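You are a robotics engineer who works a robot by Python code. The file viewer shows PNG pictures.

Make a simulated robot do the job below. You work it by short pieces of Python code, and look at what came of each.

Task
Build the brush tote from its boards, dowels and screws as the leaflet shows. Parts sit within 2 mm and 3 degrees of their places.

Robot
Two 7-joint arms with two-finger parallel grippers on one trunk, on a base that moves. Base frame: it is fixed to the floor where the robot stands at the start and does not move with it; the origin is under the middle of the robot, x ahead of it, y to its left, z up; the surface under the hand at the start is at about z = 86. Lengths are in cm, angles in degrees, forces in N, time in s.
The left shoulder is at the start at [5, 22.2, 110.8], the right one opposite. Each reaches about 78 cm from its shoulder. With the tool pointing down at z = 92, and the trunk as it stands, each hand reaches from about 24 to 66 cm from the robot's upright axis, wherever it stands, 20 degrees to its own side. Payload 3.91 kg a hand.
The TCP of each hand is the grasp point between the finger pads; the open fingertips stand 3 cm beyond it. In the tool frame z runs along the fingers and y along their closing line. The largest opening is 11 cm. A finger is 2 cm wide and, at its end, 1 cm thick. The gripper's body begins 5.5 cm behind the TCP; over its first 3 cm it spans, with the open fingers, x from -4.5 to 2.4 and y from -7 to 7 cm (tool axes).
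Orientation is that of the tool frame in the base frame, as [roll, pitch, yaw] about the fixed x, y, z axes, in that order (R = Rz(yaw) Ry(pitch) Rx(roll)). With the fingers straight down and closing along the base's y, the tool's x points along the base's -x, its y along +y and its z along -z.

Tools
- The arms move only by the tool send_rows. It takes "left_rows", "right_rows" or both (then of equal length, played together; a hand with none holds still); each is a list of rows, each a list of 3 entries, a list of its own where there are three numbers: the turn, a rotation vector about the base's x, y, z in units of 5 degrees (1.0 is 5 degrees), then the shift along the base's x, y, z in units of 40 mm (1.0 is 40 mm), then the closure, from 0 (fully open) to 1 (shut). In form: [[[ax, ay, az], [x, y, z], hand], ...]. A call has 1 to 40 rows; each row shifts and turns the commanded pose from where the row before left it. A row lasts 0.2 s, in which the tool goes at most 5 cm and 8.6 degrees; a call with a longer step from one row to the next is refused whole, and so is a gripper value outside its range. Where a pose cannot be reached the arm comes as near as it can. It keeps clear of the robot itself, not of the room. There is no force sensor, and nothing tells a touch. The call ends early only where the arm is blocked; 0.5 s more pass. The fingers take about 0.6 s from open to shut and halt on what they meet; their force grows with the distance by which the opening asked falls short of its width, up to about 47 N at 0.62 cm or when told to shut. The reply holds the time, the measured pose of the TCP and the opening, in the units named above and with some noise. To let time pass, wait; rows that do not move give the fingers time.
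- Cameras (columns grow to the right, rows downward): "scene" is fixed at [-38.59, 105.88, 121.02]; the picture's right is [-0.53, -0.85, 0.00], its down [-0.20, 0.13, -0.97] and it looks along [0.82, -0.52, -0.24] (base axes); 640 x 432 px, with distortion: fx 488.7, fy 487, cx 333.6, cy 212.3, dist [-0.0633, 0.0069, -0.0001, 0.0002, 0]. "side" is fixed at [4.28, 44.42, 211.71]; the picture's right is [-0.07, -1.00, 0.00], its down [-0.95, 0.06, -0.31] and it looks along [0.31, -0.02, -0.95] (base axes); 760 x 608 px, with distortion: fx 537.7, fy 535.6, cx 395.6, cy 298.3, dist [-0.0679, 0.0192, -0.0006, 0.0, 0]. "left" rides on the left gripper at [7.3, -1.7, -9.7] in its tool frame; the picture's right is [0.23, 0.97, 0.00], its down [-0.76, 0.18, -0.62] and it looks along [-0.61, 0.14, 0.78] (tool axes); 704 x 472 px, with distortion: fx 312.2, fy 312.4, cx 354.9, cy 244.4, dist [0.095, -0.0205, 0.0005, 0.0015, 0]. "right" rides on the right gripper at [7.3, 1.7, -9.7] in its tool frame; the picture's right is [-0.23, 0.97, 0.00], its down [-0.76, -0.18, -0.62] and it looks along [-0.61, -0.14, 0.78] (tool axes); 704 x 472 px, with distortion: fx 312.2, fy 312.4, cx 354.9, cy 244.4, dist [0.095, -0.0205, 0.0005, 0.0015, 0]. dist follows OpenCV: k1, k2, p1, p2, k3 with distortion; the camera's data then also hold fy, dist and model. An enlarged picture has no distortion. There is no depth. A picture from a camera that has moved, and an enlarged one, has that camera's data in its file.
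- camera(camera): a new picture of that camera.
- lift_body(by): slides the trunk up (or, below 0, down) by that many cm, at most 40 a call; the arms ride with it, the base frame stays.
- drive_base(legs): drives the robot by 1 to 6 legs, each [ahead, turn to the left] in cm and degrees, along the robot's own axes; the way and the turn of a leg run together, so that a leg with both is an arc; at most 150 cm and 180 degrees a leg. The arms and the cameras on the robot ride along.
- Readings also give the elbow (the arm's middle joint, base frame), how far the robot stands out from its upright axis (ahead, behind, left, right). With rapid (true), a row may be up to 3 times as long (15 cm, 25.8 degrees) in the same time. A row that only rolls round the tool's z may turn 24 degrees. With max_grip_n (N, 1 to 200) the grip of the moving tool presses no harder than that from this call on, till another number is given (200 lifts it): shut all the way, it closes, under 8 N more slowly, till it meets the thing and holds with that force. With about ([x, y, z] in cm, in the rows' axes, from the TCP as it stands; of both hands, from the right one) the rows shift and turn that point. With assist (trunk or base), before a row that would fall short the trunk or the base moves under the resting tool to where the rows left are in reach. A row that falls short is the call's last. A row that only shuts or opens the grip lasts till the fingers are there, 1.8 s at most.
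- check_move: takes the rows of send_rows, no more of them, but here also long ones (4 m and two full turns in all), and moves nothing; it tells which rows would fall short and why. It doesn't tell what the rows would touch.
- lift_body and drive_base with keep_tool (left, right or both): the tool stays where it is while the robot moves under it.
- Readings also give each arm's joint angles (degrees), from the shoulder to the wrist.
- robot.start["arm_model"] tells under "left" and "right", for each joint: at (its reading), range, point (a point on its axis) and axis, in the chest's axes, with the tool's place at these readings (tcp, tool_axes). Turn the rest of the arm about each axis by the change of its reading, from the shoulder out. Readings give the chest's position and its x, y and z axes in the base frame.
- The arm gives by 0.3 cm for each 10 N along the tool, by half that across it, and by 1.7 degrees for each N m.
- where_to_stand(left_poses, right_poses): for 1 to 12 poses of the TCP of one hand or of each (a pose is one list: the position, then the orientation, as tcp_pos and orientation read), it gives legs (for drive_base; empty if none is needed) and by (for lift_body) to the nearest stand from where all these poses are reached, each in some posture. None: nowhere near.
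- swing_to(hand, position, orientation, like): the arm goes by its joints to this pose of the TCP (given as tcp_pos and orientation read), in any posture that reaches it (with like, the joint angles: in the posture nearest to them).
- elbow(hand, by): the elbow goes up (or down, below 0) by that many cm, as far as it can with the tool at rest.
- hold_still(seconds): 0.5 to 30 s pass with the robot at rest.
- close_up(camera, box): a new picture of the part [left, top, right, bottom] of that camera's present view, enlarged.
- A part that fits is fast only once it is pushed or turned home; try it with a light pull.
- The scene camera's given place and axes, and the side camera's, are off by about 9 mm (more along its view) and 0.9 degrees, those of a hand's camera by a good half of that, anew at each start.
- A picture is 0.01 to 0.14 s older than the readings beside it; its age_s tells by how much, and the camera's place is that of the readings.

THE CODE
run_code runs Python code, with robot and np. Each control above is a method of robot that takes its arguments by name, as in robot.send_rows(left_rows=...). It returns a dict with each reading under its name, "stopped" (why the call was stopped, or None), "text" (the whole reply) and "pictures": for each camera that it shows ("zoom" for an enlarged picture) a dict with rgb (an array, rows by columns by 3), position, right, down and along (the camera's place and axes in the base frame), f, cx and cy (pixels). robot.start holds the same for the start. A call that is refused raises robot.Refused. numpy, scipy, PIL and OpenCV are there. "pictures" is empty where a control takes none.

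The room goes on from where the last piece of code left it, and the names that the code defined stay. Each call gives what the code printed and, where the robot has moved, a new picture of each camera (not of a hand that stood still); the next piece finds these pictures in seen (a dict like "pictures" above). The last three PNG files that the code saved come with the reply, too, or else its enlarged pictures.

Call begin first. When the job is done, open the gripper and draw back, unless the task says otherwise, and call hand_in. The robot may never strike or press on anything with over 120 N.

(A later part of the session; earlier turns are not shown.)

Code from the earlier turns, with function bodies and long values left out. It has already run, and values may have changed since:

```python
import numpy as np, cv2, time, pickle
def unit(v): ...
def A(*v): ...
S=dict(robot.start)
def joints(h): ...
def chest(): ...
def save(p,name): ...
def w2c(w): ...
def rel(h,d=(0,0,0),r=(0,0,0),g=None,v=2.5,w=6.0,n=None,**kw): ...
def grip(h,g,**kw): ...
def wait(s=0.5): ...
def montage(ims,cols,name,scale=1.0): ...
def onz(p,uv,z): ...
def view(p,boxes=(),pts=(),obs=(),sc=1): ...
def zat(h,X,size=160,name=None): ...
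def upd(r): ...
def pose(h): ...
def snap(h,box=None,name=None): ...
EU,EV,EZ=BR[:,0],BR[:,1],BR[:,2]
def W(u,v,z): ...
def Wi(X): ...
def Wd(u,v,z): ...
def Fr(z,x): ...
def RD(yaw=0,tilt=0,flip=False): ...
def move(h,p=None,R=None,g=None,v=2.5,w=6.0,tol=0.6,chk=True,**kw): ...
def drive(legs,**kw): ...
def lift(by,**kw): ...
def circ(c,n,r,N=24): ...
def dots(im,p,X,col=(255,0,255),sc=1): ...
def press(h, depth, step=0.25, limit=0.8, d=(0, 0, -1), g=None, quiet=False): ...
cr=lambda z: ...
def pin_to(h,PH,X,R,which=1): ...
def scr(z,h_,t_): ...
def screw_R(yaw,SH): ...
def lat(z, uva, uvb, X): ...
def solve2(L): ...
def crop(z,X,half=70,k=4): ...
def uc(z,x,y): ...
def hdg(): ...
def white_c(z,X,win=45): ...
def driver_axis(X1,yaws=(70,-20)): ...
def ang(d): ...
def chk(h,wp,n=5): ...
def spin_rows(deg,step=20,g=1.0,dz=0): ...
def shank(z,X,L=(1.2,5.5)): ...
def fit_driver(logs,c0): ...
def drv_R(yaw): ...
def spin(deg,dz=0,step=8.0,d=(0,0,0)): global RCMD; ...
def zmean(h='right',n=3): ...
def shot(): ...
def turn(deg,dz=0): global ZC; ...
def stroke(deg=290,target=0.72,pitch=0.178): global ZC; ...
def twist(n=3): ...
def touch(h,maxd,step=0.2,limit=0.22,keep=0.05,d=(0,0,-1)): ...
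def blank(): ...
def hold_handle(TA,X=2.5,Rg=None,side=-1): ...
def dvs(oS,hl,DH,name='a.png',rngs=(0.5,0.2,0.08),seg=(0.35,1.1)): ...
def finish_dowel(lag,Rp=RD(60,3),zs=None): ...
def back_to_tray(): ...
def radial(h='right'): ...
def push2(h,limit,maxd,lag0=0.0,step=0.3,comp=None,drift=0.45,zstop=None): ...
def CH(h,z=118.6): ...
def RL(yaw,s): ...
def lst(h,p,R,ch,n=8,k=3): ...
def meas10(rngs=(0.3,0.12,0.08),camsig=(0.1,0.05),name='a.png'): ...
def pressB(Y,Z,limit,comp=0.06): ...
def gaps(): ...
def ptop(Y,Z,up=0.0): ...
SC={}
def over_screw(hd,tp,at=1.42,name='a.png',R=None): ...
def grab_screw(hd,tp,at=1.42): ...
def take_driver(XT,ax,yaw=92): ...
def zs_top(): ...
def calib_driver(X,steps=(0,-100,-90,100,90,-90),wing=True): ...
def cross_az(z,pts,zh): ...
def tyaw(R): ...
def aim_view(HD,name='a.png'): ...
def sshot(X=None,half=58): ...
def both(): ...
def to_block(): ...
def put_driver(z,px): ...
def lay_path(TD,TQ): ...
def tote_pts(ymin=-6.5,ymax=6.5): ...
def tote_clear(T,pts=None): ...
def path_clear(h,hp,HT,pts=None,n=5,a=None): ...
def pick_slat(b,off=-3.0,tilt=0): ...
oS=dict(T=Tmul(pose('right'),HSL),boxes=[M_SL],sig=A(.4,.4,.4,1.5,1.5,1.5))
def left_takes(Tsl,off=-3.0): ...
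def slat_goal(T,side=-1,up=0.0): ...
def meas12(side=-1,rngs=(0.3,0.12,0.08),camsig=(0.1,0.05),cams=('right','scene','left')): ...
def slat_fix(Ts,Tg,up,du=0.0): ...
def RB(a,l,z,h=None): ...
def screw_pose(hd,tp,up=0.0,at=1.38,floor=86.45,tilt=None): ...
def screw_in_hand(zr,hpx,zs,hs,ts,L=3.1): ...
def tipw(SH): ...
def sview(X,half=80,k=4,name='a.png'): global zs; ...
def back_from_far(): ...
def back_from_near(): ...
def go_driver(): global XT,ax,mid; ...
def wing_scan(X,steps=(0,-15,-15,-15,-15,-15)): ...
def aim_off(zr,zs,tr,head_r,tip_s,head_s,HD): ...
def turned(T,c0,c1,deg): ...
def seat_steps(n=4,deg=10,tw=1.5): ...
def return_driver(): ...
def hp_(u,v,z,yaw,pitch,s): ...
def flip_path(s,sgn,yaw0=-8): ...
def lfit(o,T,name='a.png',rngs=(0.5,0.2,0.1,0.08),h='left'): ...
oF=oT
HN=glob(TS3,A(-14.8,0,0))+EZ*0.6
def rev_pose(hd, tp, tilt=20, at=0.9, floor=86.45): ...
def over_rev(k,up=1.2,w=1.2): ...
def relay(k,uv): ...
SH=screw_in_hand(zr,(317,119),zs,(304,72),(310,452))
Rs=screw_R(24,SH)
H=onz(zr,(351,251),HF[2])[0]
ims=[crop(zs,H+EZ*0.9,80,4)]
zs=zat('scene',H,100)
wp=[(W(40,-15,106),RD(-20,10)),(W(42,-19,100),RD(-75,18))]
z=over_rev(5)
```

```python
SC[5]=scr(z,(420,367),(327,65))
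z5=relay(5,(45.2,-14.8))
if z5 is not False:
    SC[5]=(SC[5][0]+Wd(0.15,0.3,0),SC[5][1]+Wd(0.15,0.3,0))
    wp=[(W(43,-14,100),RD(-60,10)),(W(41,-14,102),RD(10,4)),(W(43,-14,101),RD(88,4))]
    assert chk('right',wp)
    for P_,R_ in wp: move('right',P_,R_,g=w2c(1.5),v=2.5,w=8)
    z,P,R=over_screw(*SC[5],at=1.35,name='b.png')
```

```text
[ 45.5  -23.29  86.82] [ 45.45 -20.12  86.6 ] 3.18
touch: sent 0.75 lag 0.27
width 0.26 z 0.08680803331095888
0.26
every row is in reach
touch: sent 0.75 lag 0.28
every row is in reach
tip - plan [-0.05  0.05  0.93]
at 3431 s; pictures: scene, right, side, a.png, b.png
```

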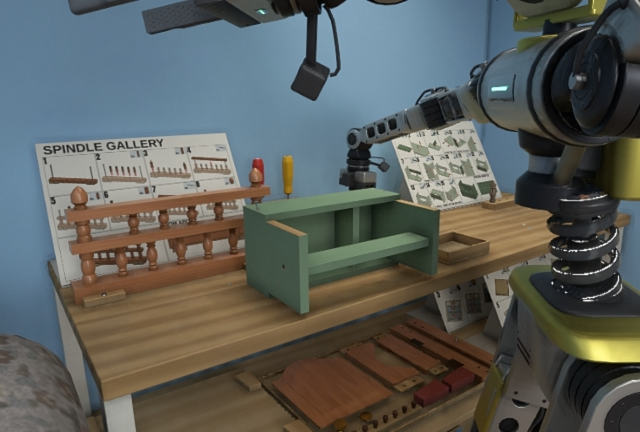

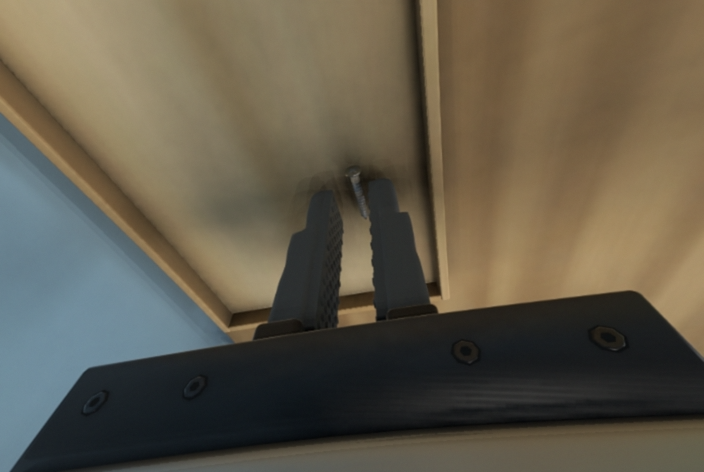

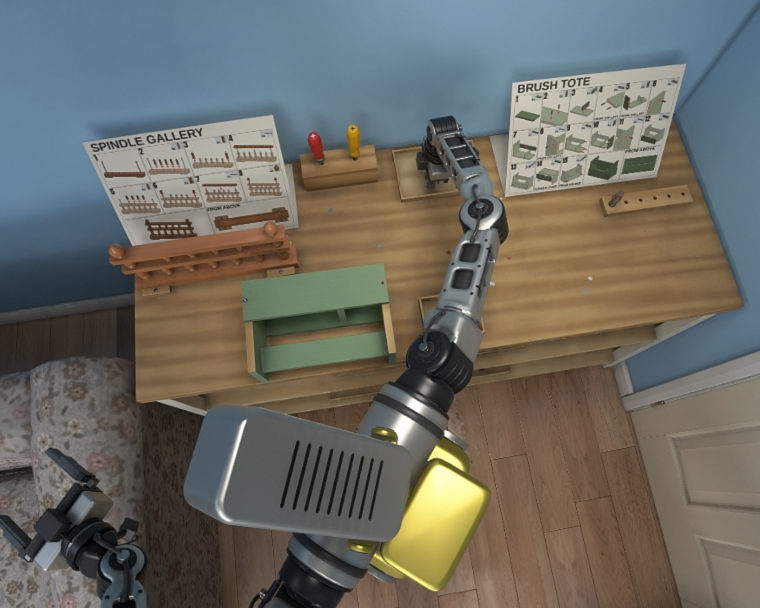

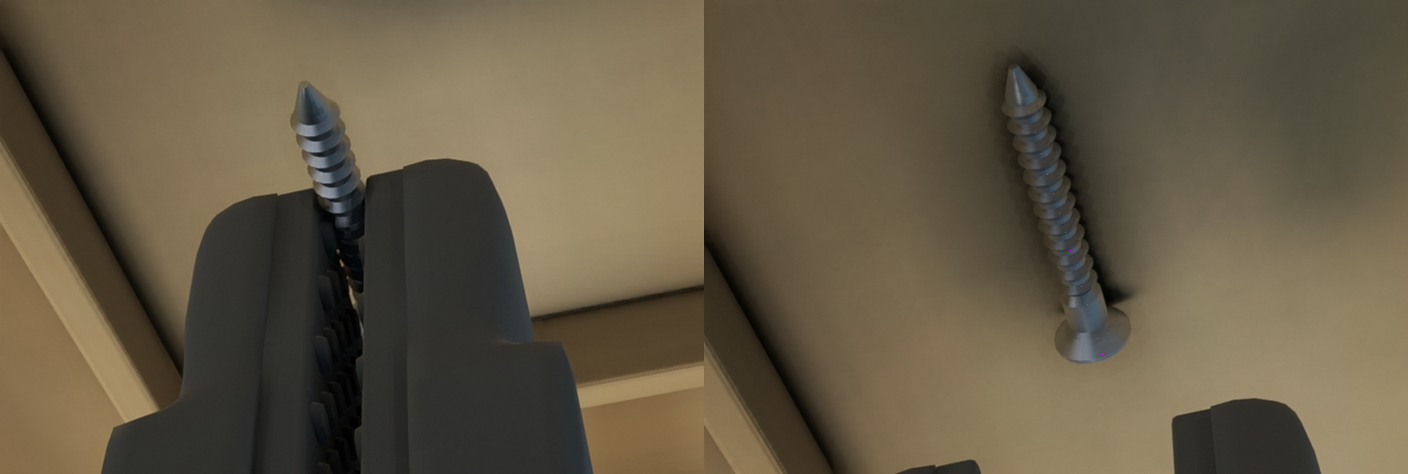

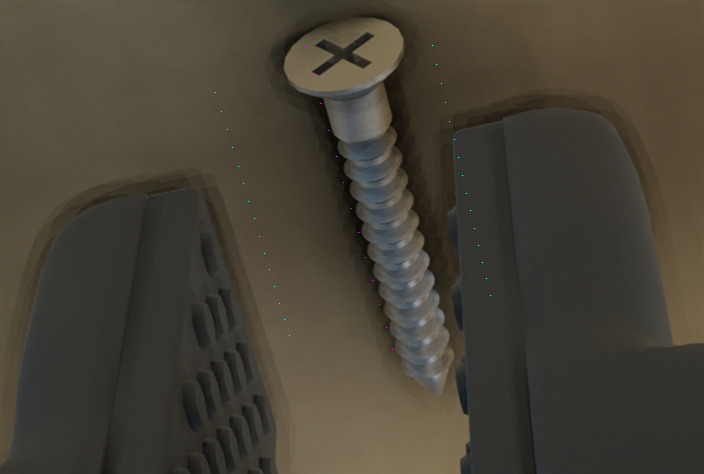

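```python
SC[5]=scr(z,(343,54),(438,395))
zf=grab_screw(*SC[5],at=1.35)
rel('right',(0,0,1.0),v=0.6); rel('right',(0,0,7),v=2); wait(); print(S['right_grip_width'])
wp=[(W(42,-12,104),RD(10,4)),(W(36,-4,112),RD(0,20)),(W(36,0,118),RD(45,70)),(W(32,10,122),Fr((1,1,0),(1,-1,0))),(W(29,9,120),RD(50,85,True)),(W(21,2,116),RD(90,85,True))]
if S['right_grip_width']>0.15 and chk('right',wp):
    for P_,R_ in wp: move('right',P_,R_,v=3,w=8)
    wait(); drive([[0,40-hdg()]],keep_tool='right'); print(S['right_grip_width'],joints('right'))
    P,R=pose('right'); zs=zat('scene',P+R@A(0,0,2.8),100); zr=zat('right',P+R@A(0.3,0,2.75),110); montage([view(zr),crop(zs,P+R@A(0,0,2.8),80,4)],2,'a.png')
```

```text
[ 45.11 -15.94  86.82] [ 45.12 -12.87  86.6 ] 3.08
touch: sent 0.75 lag 0.32
floor 86.83 width 0.25
0.25
every row is in reach
robot [-28.7   5.9 122. ] 40.5 None
0.27 [ 117.2  118.2 -115.4  119.1  -22.5   47.5  -78.9]
at 3457 s; pictures: scene, right, left, side, a.png
```

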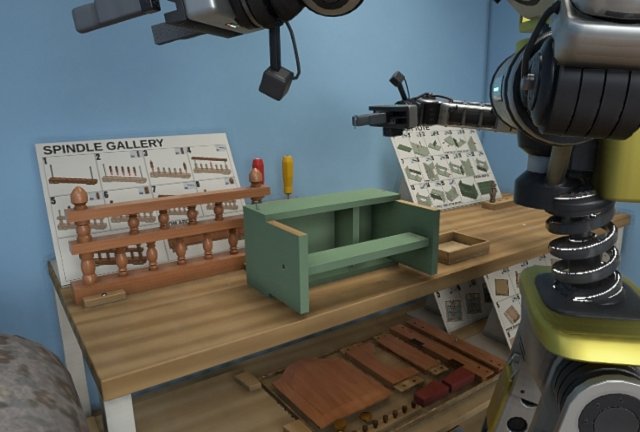

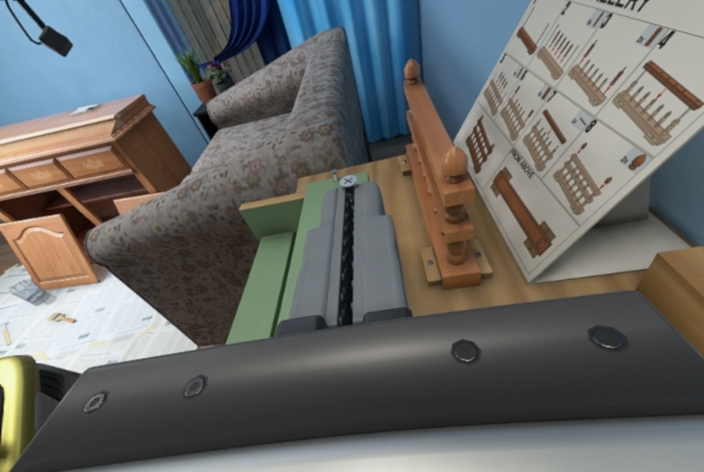

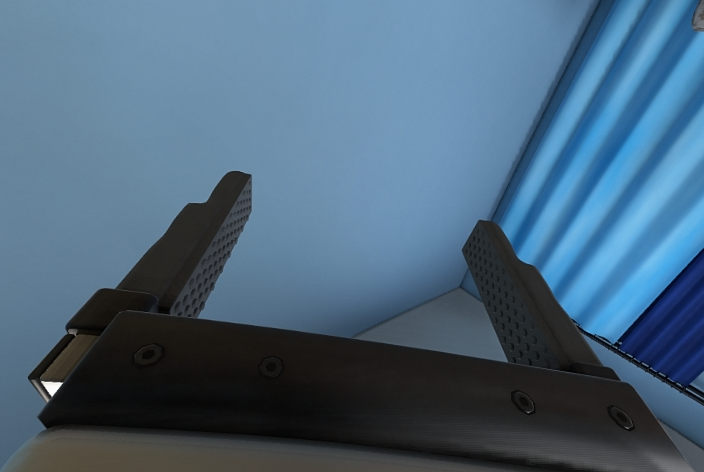

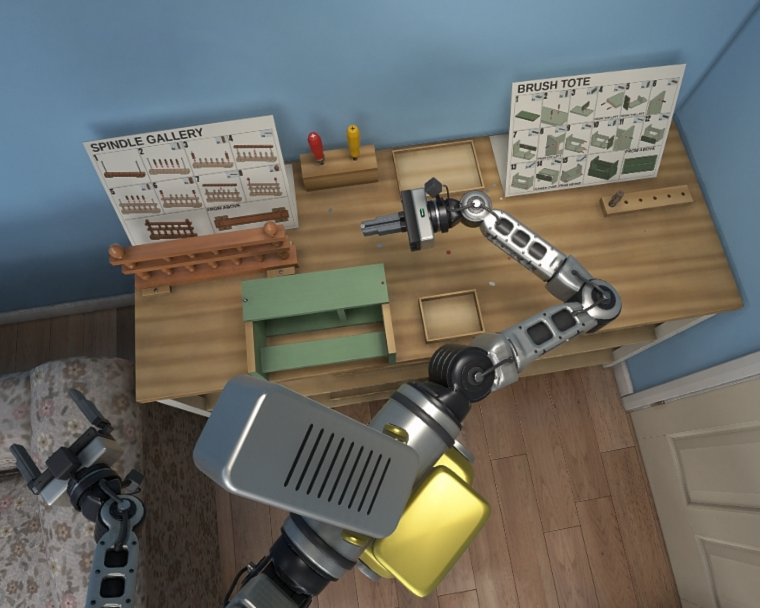

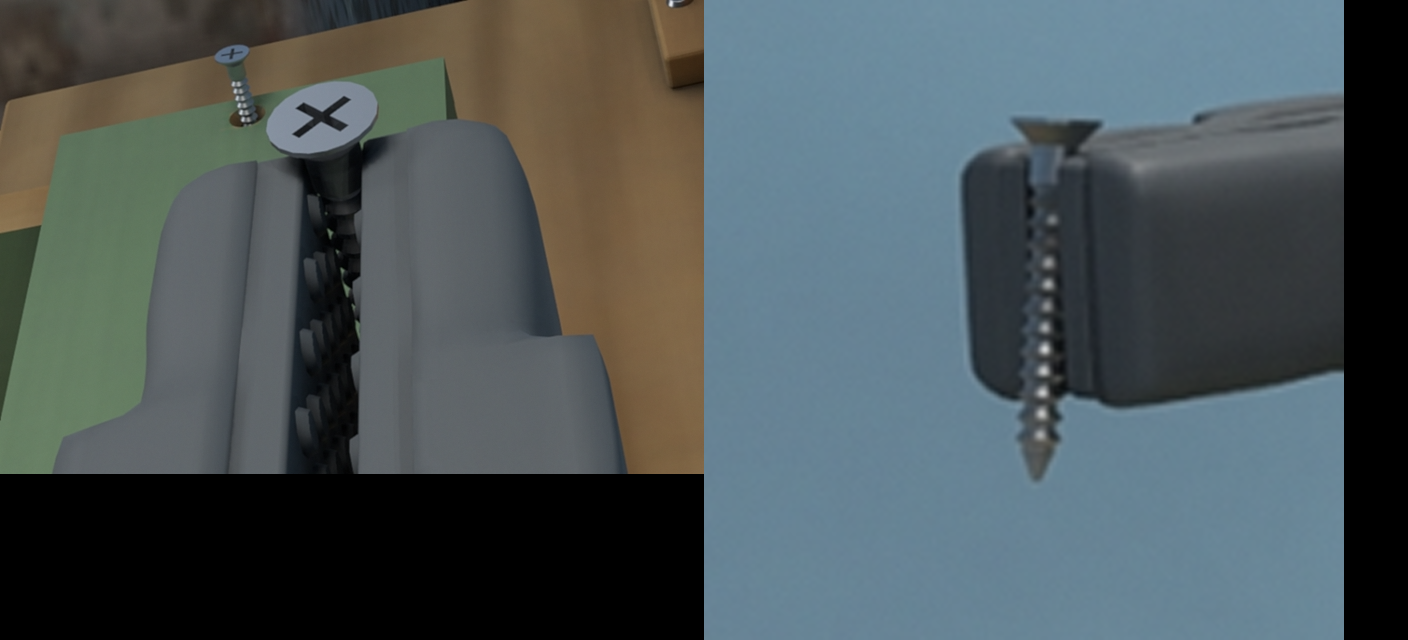

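```python
SH=screw_in_hand(zr,(322,117),zs,(353,121),(332,482)); Rs=screw_R(90,SH)
side=-EU
wp=[(pin_to('right',SH,HN+EZ*8+side*1,Rs),Rs),(pin_to('right',SH,HN+EZ*3+side*2.3,Rs),Rs),(pin_to('right',SH,HN-EZ*0.7,Rs),Rs)]
if chk('right',wp):
    for P_,R_ in wp[:2]: move('right',P_,R_,v=1.5,w=5); print(joints('right'),Wi(S['right_elbow']).round(0))
    wait(); zr=zat('right',HN,90); im=view(zr); dots(im,zr,circ(HN,EZ,0.43)); save(im,'a.png')
```

```text
head [ 1.25 -0.    2.79] dir [-0.989 -0.     0.149] len 3.05
every row is in reach
[ 108.2  133.8 -114.8  131.2  -28.2   50.2  -82.7] [-10. -37. 115.]
[ 108.4  135.5 -126.2  129.7  -28.4   48.4  -94.4] [-10. -37. 114.]
at 3461 s; pictures: scene, right, side, a.png
```

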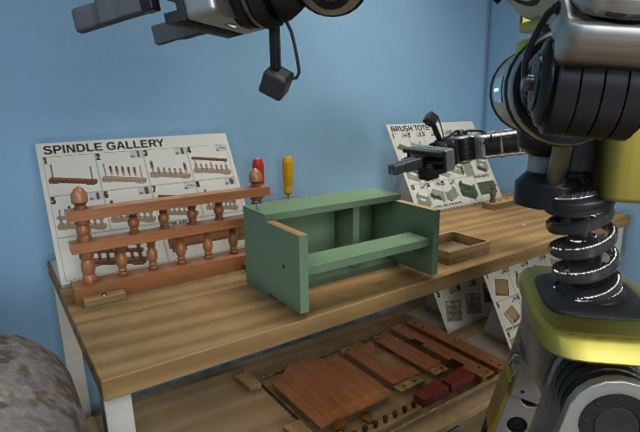

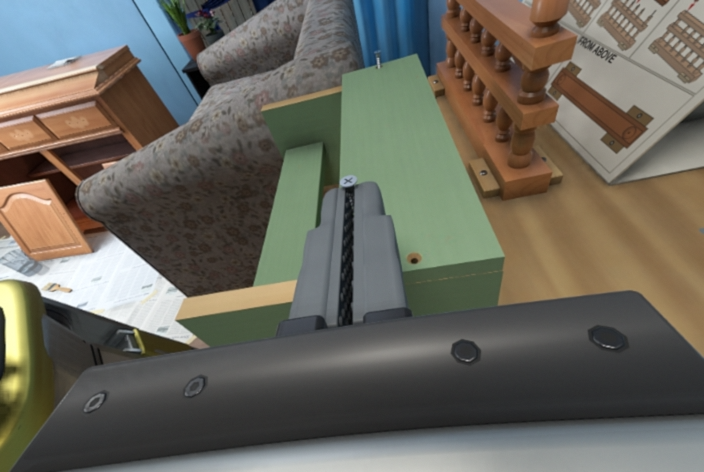

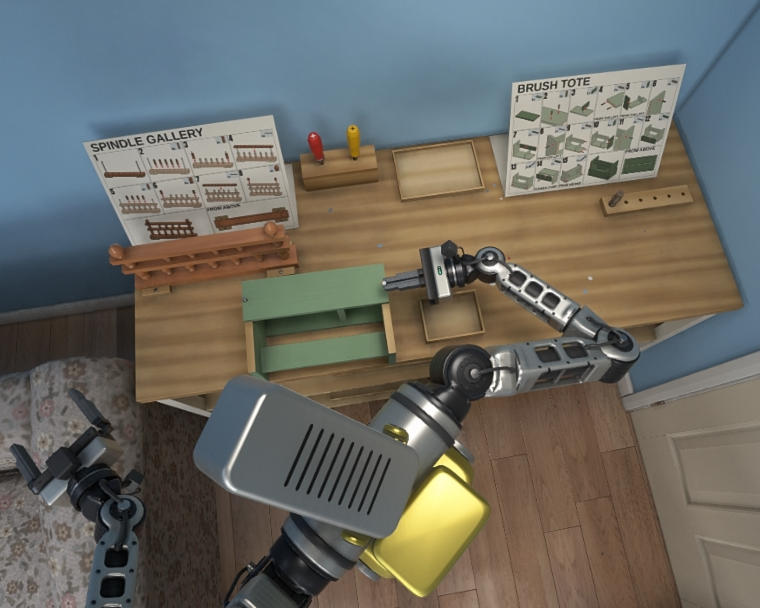

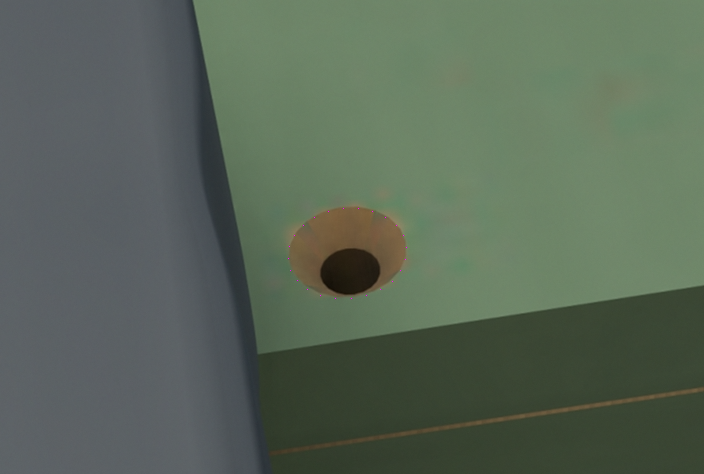

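```python
H=onz(zr,(347.5,251.5),HN[2])[0]; print(Wi(H),Wi(HN))
move('right',pin_to('right',SH,H+EZ*2.5,Rs),Rs,v=1); move('right',pin_to('right',SH,H+EZ*0.4,Rs),Rs,v=0.8); wait()
def tipmean(n=3):
    v=[]
    for _ in range(n): snap('right',box=[0,0,120,80]); v.append(tipw(SH))
    return np.mean(v,0)
print(Wi(tipmean())-Wi(H),joints('right'))
zs=zat('scene',H,100); save(crop(zs,H+EZ*0.5,70,5),'a.png')
```

```text
[ 14.682   2.212 101.281] [ 14.674   2.205 101.281]
[0.023 0.042 0.368] [ 113.   130.9 -132.5  122.5  -27.5   49.   -98.6]
at 3463 s; pictures: scene, right, side, a.png
```

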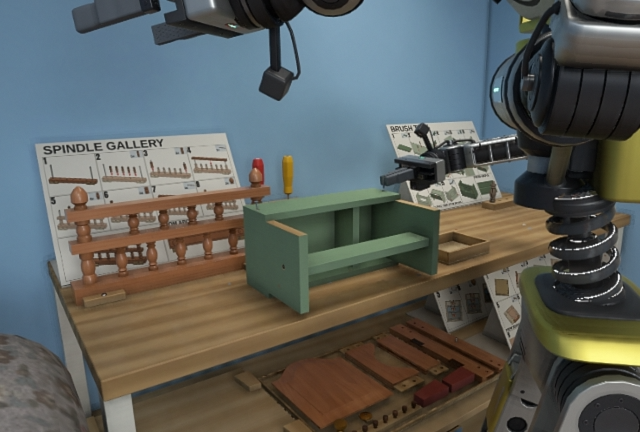

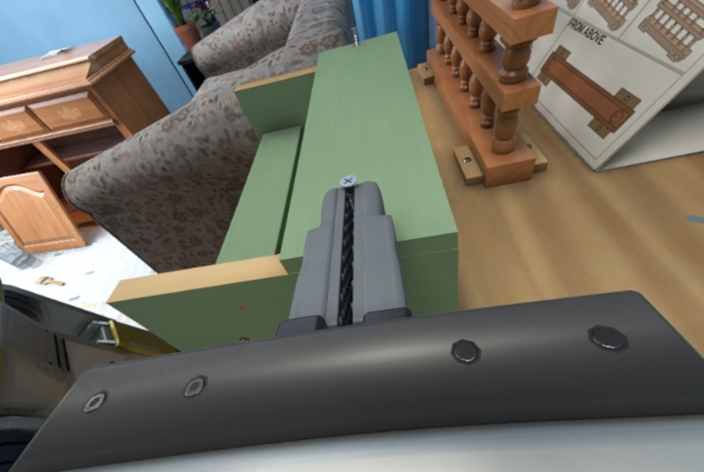

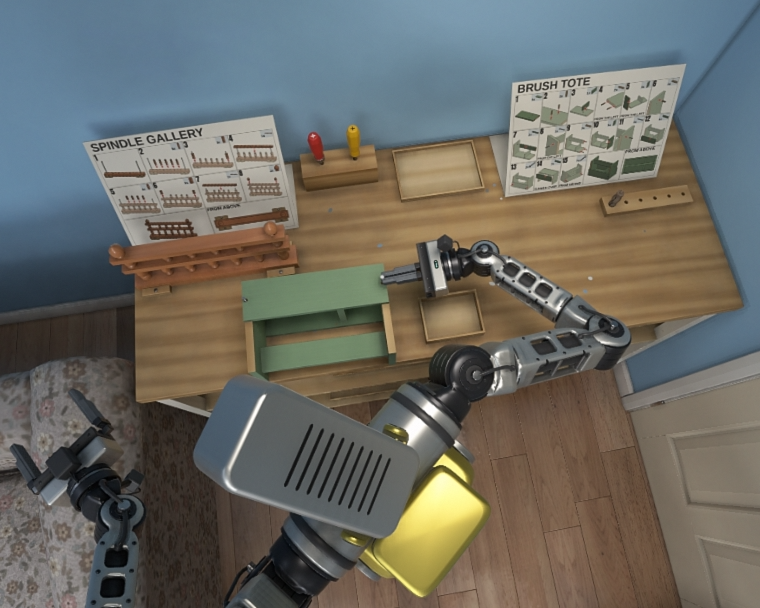

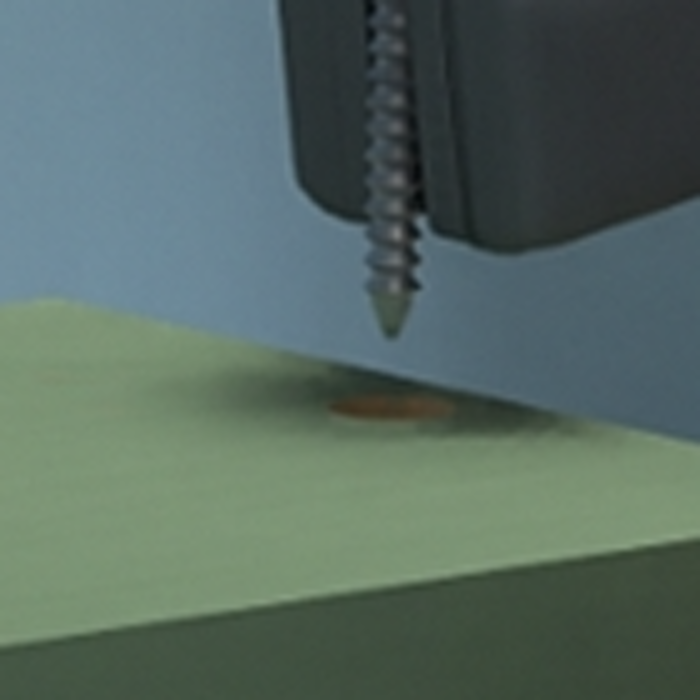

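```python
d_,lag=press('right',1.05,step=0.21,limit=0.15); wait(); print(Wi(tipmean())-Wi(H))
zs=zat('scene',H,100); im0=crop(zs,H+EZ*0.9,70,5)
HNr=H.copy()
if lag<=0.15:
    for w_ in (0.6,1.6): grip('right',w2c(w_)); wait()
    rel('right',(0,0,3),v=0.8); grip('right',w2c(9)); rel('right',Wd(1,-6,3),v=1.5); wait()
    zs=zat('scene',H,100); im1=crop(zs,H+EZ*0.9,70,5)
    Ts,Tg=meas12(1,cams=('right','scene')); montage([im0,im1],2,'b.png')
else: save(im0,'b.png')
```

```text
press (sent,lag): [(0.21, 0.09), (0.42, 0.13), (0.63, 0.0), (0.84, 0.04), (1.05, -0.14)] side [ 0.02 -0.07  0.  ]
[ 0.029  0.072 -0.659]
  jfit edges 822 pins 0 holes 0 med 0.007 inl 0.99
near  off [0.005 0.055 0.022] turn [-0.   -0.13 -0.  ]
far   off [0.006 0.055 0.023] turn [-0.   -0.13 -0.  ]
at 3473 s; pictures: scene, right, side, a.png, b.png
```

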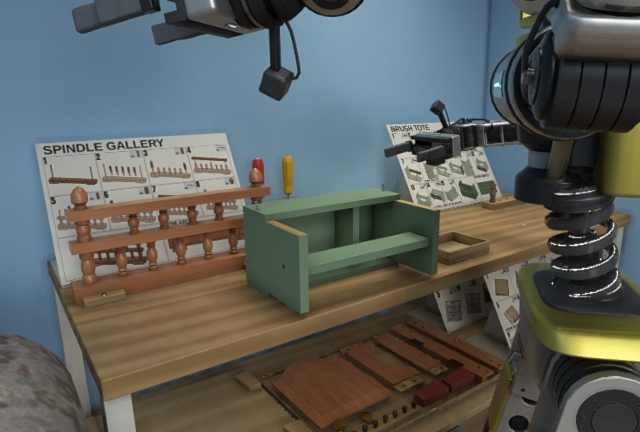

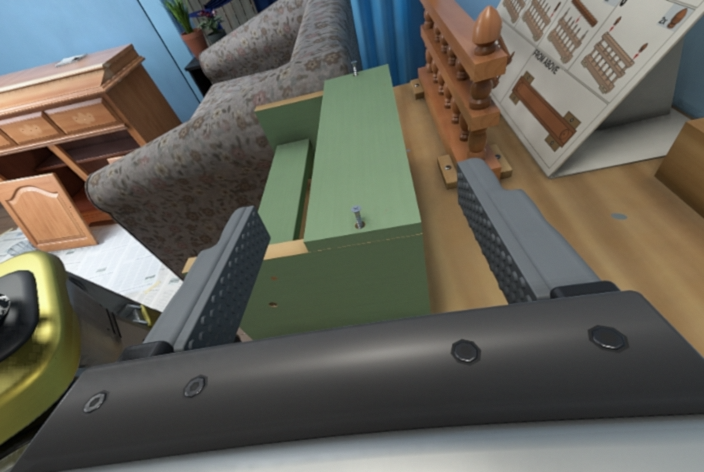

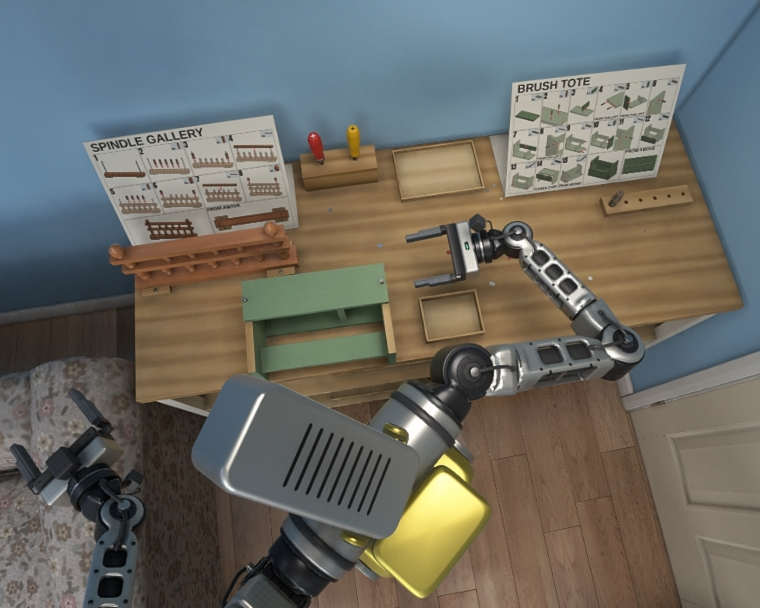

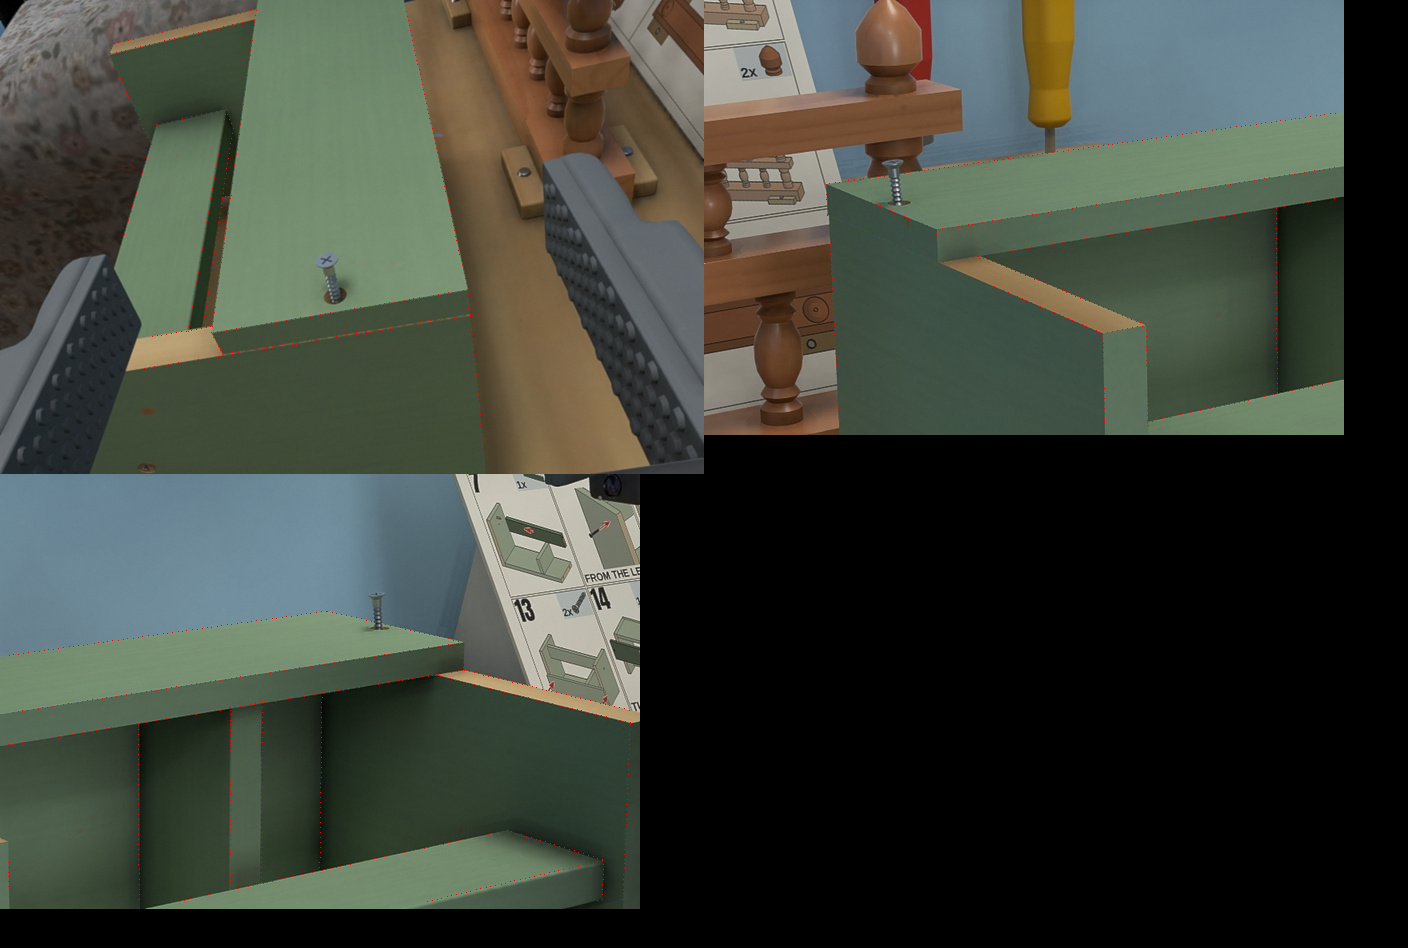

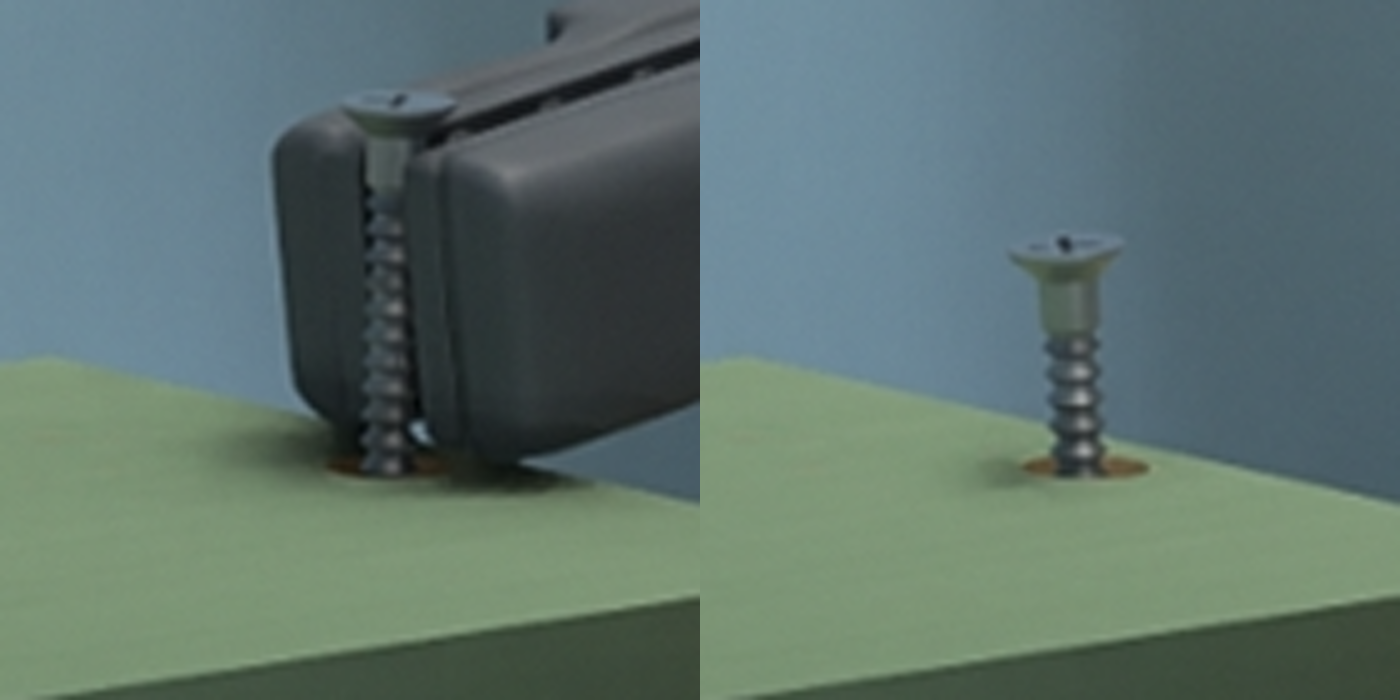

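```python
TS3=oS['T']; TF4=oF['T']
move('right',W(21,-2,116),RD(90,85,True),v=3,w=8); wait(); drive([[0,50-hdg()]],keep_tool='right')
back_from_near(); print(joints('right'),chest()[0])
if chest()[0][2]<122.6: lift(123.2-chest()[0][2])
go_driver()
```

```text
robot [-28.7   5.9 122.5] 49.8 None
every row is in reach
[ 67.6 118.5 -62.7  99.4 100.6 -80.7   3.8] [ -0.    43.73 122.77]
robot [-28.6   5.9 122.6] 79.9 None
[ 36.403   6.941 113.066] [ 69.7 131.2 -69.3  94.5 105.1 -89.4 -19.3] [ -0.08  43.58 122.63]
every row is in reach
  r 1.544 off 0.063 tilt 2.81 score 4.5
  r 1.532 off 0.250 tilt 0.04 score 5.6
  top [ 51.28  12.78 105.77] [0.077 0.077] mid [ 51.36  12.76 102.07] axis [-0.041  0.026  0.999]
at 3499 s; pictures: scene, right, left, side, a.png
```

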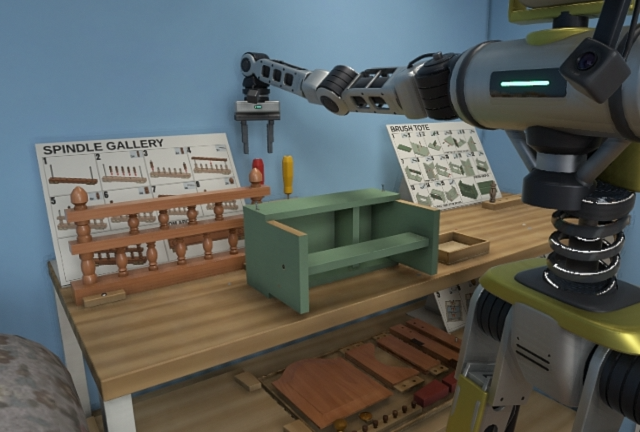

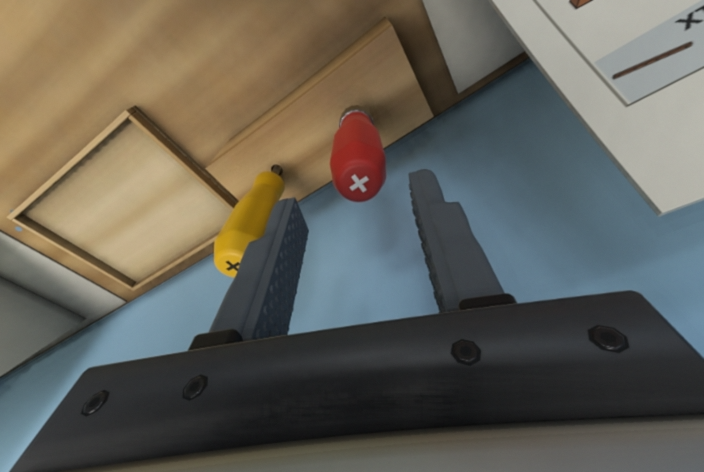

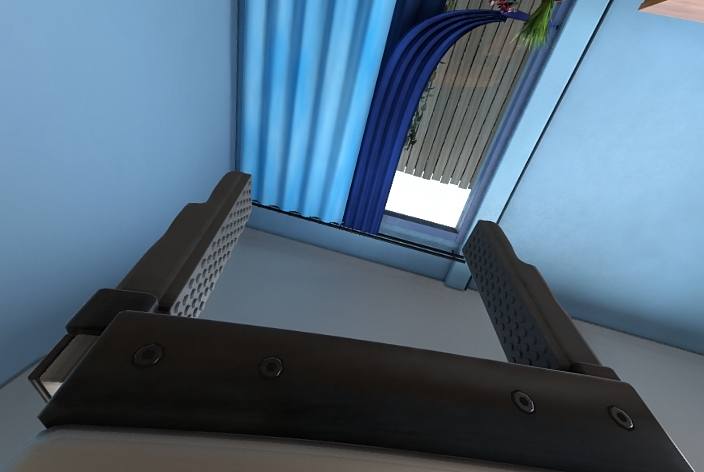

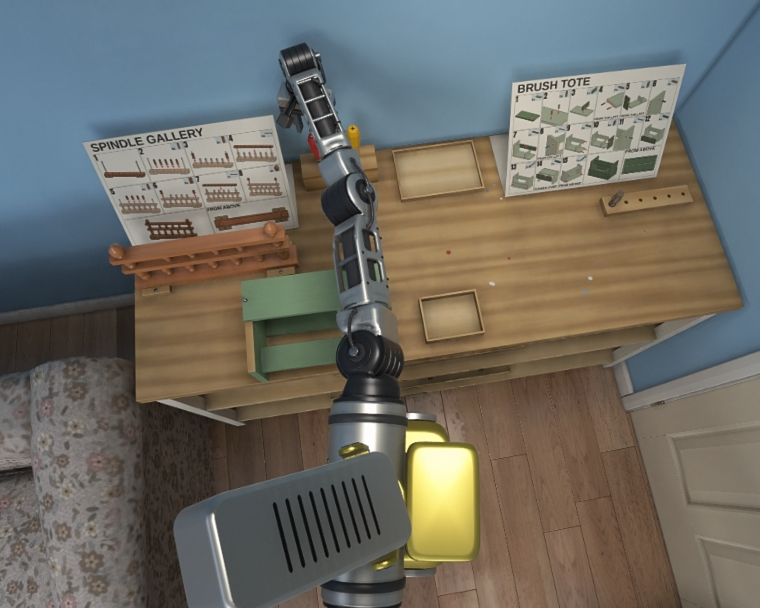

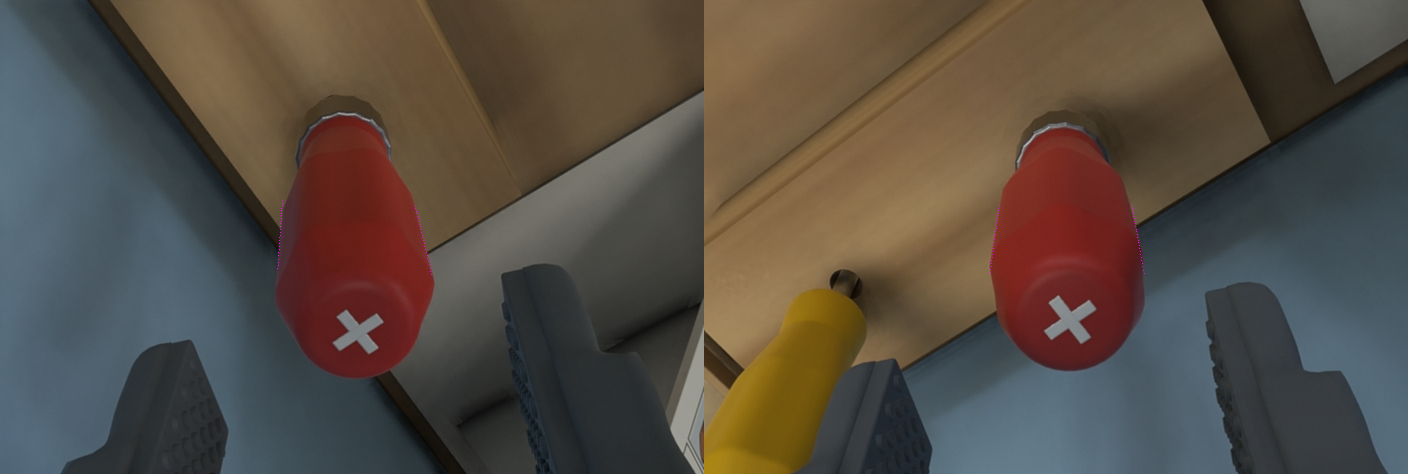

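```python
ax=unit(Wd(-0.038,0.026,1)); XT2=W(51.3,12.8,105.6)
Rd=take_driver(XT2-ax*0.3,ax); OUT=dict(P=pose('right')[0].copy(),R=Rd.copy())
assert 2.5<S['right_grip_width']<2.9 and pose('right')[0][2]>107.5
move('right',W(44,11,110.5),RD(85,3),v=2.5,w=6); move('right',W(36,6,112),RD(70,3),v=2.5,w=6); wait()
drive([[0,35-hdg()]]); Xt=W(17,13,105.7)
wp=[(W(21,-20,119),RD(60,3)),(Xt+EZ*13.7,RD(120,0))]
if chk('right',wp):
    for P_,R_ in wp: move('right',P_,R_,v=3,w=8)
    wait(); print(joints('right'),chest()[0])
    logs,c0,ims=calib_driver(Xt); montage(ims,6,'b.png'); D_,DDIR=fit_driver(logs,c0); L_=c0[2]-np.mean([l[2][2] for l in logs]); print(D_,DDIR,L_)
    DTIP=A(D_[0],D_[1],L_+0.14)
```

```text
width 2.66
right uvz [ 51.32  12.97 108.3 ] z [ 0.04  -0.022 -0.999] x [ 0.038 -0.999  0.024] w 2.66 q [ 40.  90. -25.  35.  75. -98. -69.] elb [ 23.   3. 123.]
robot [-28.7   5.9 122.6] 34.699999999999996 None
every row is in reach
[-39.9 139.   54.6 102.  124.9 -85.  -37.4] [ -0.09  43.58 122.65]
  yaw 120 q7 -37 r 0.283 tip z 105.81
  yaw 20 q7 61 r 0.289 tip z 105.78
  yaw -70 q7 150 r 0.290 tip z 105.74
  yaw 30 q7 56 r 0.285 tip z 105.82
  yaw 120 q7 -33 r 0.283 tip z 105.81
  yaw 30 q7 52 r 0.286 tip z 105.76
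[0.104 0.349 0.027] [-0.011  0.044 -0.004  0.006  0.015 -0.05 ] [-0.    1.   -0.06] [-0.24  0.08 -0.01 -0.03  0.25 -0.06]
[ 0.349  0.027 13.85 ] [ 0.017 -0.001  1.   ] 13.827533450437471
at 3534 s; pictures: scene, right, left, side, a.png, b.png
```

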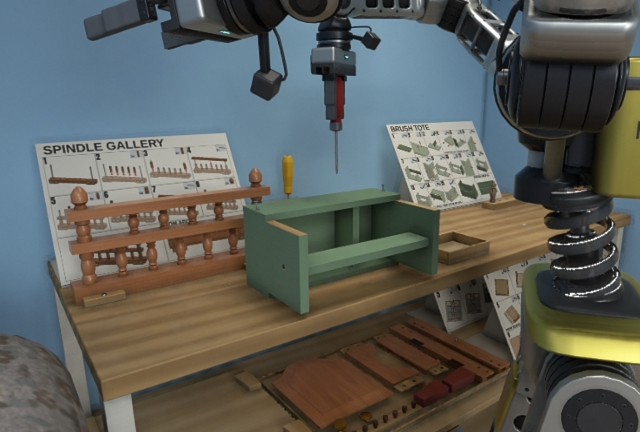

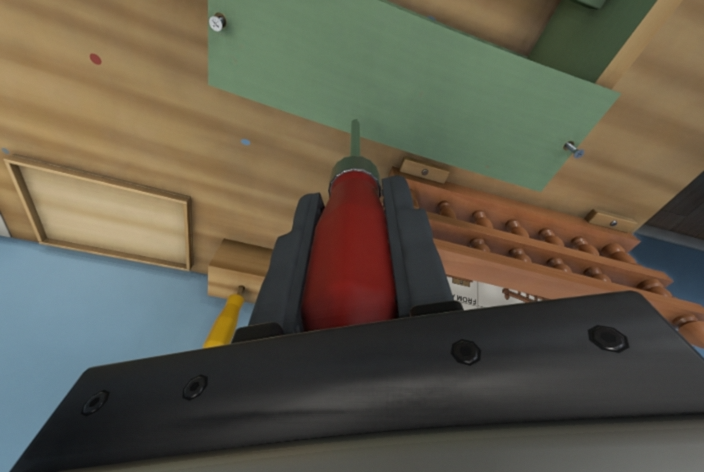

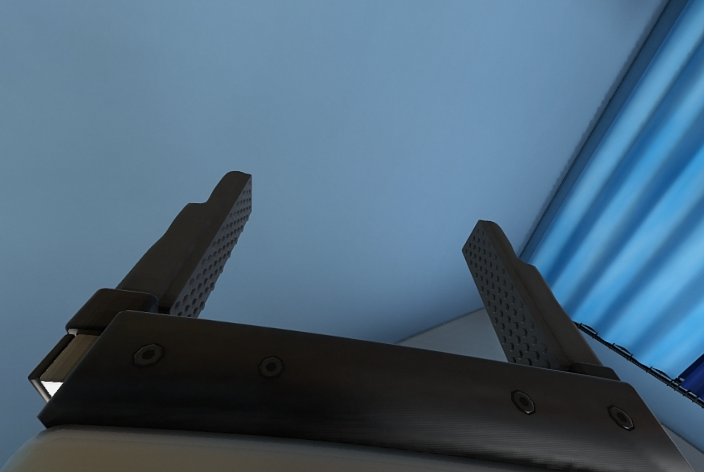

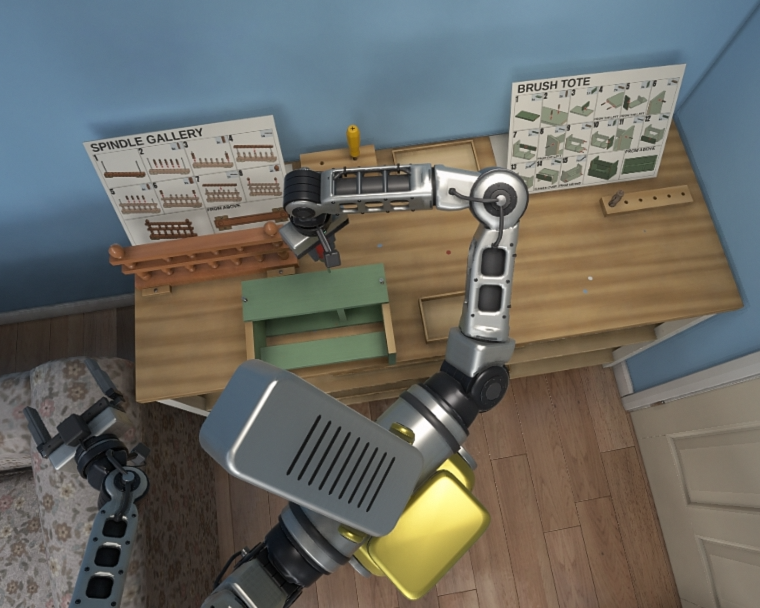

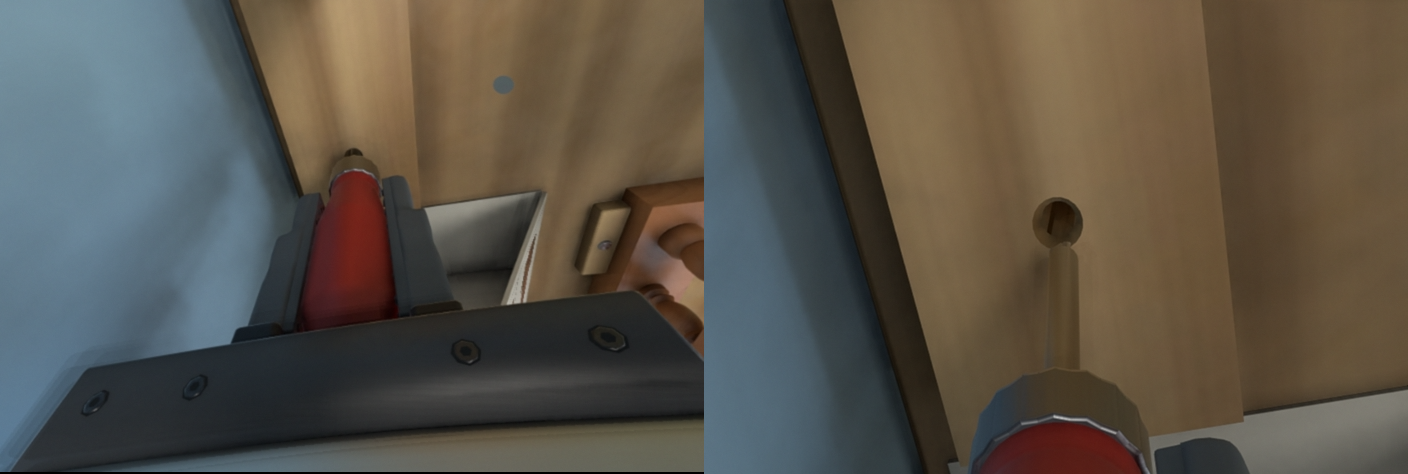

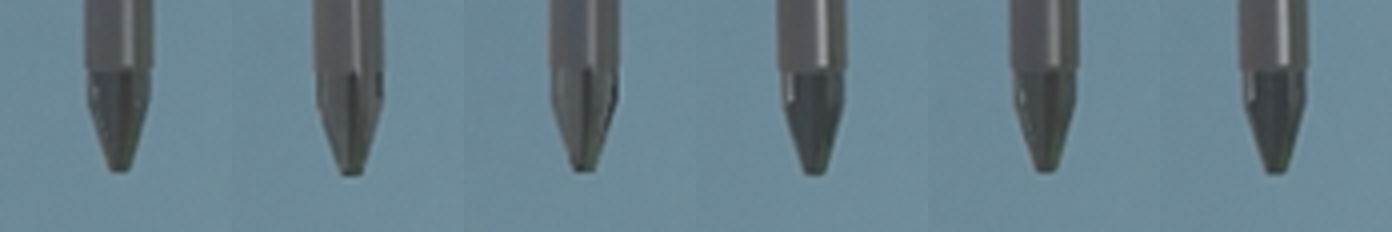

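```python
print(joints('right'),Wi(S['right_elbow']))
r=robot.elbow(hand='right',by=-8); upd(r); print(joints('right'),Wi(S['right_elbow']))
WING=wing_scan(Xt)
```

```text
[-41.2 138.9  55.9 101.2 124.6 -86.2  52.4] [ 12.063 -15.166 139.38 ]
[ -65.6  133.2   88.7  101.2  110.1 -102.9   61.1] [ 16.117 -14.78  131.72 ]
[ 30.  15.  -0. -15. -30. -45.] [65.2 27.1 69.5 69.9 66.6 61.3]
view az -36.4 WING (np.float64(13.589119312903934), np.float64(83.0))
at 3542 s; pictures: scene, right, side, a.png
```

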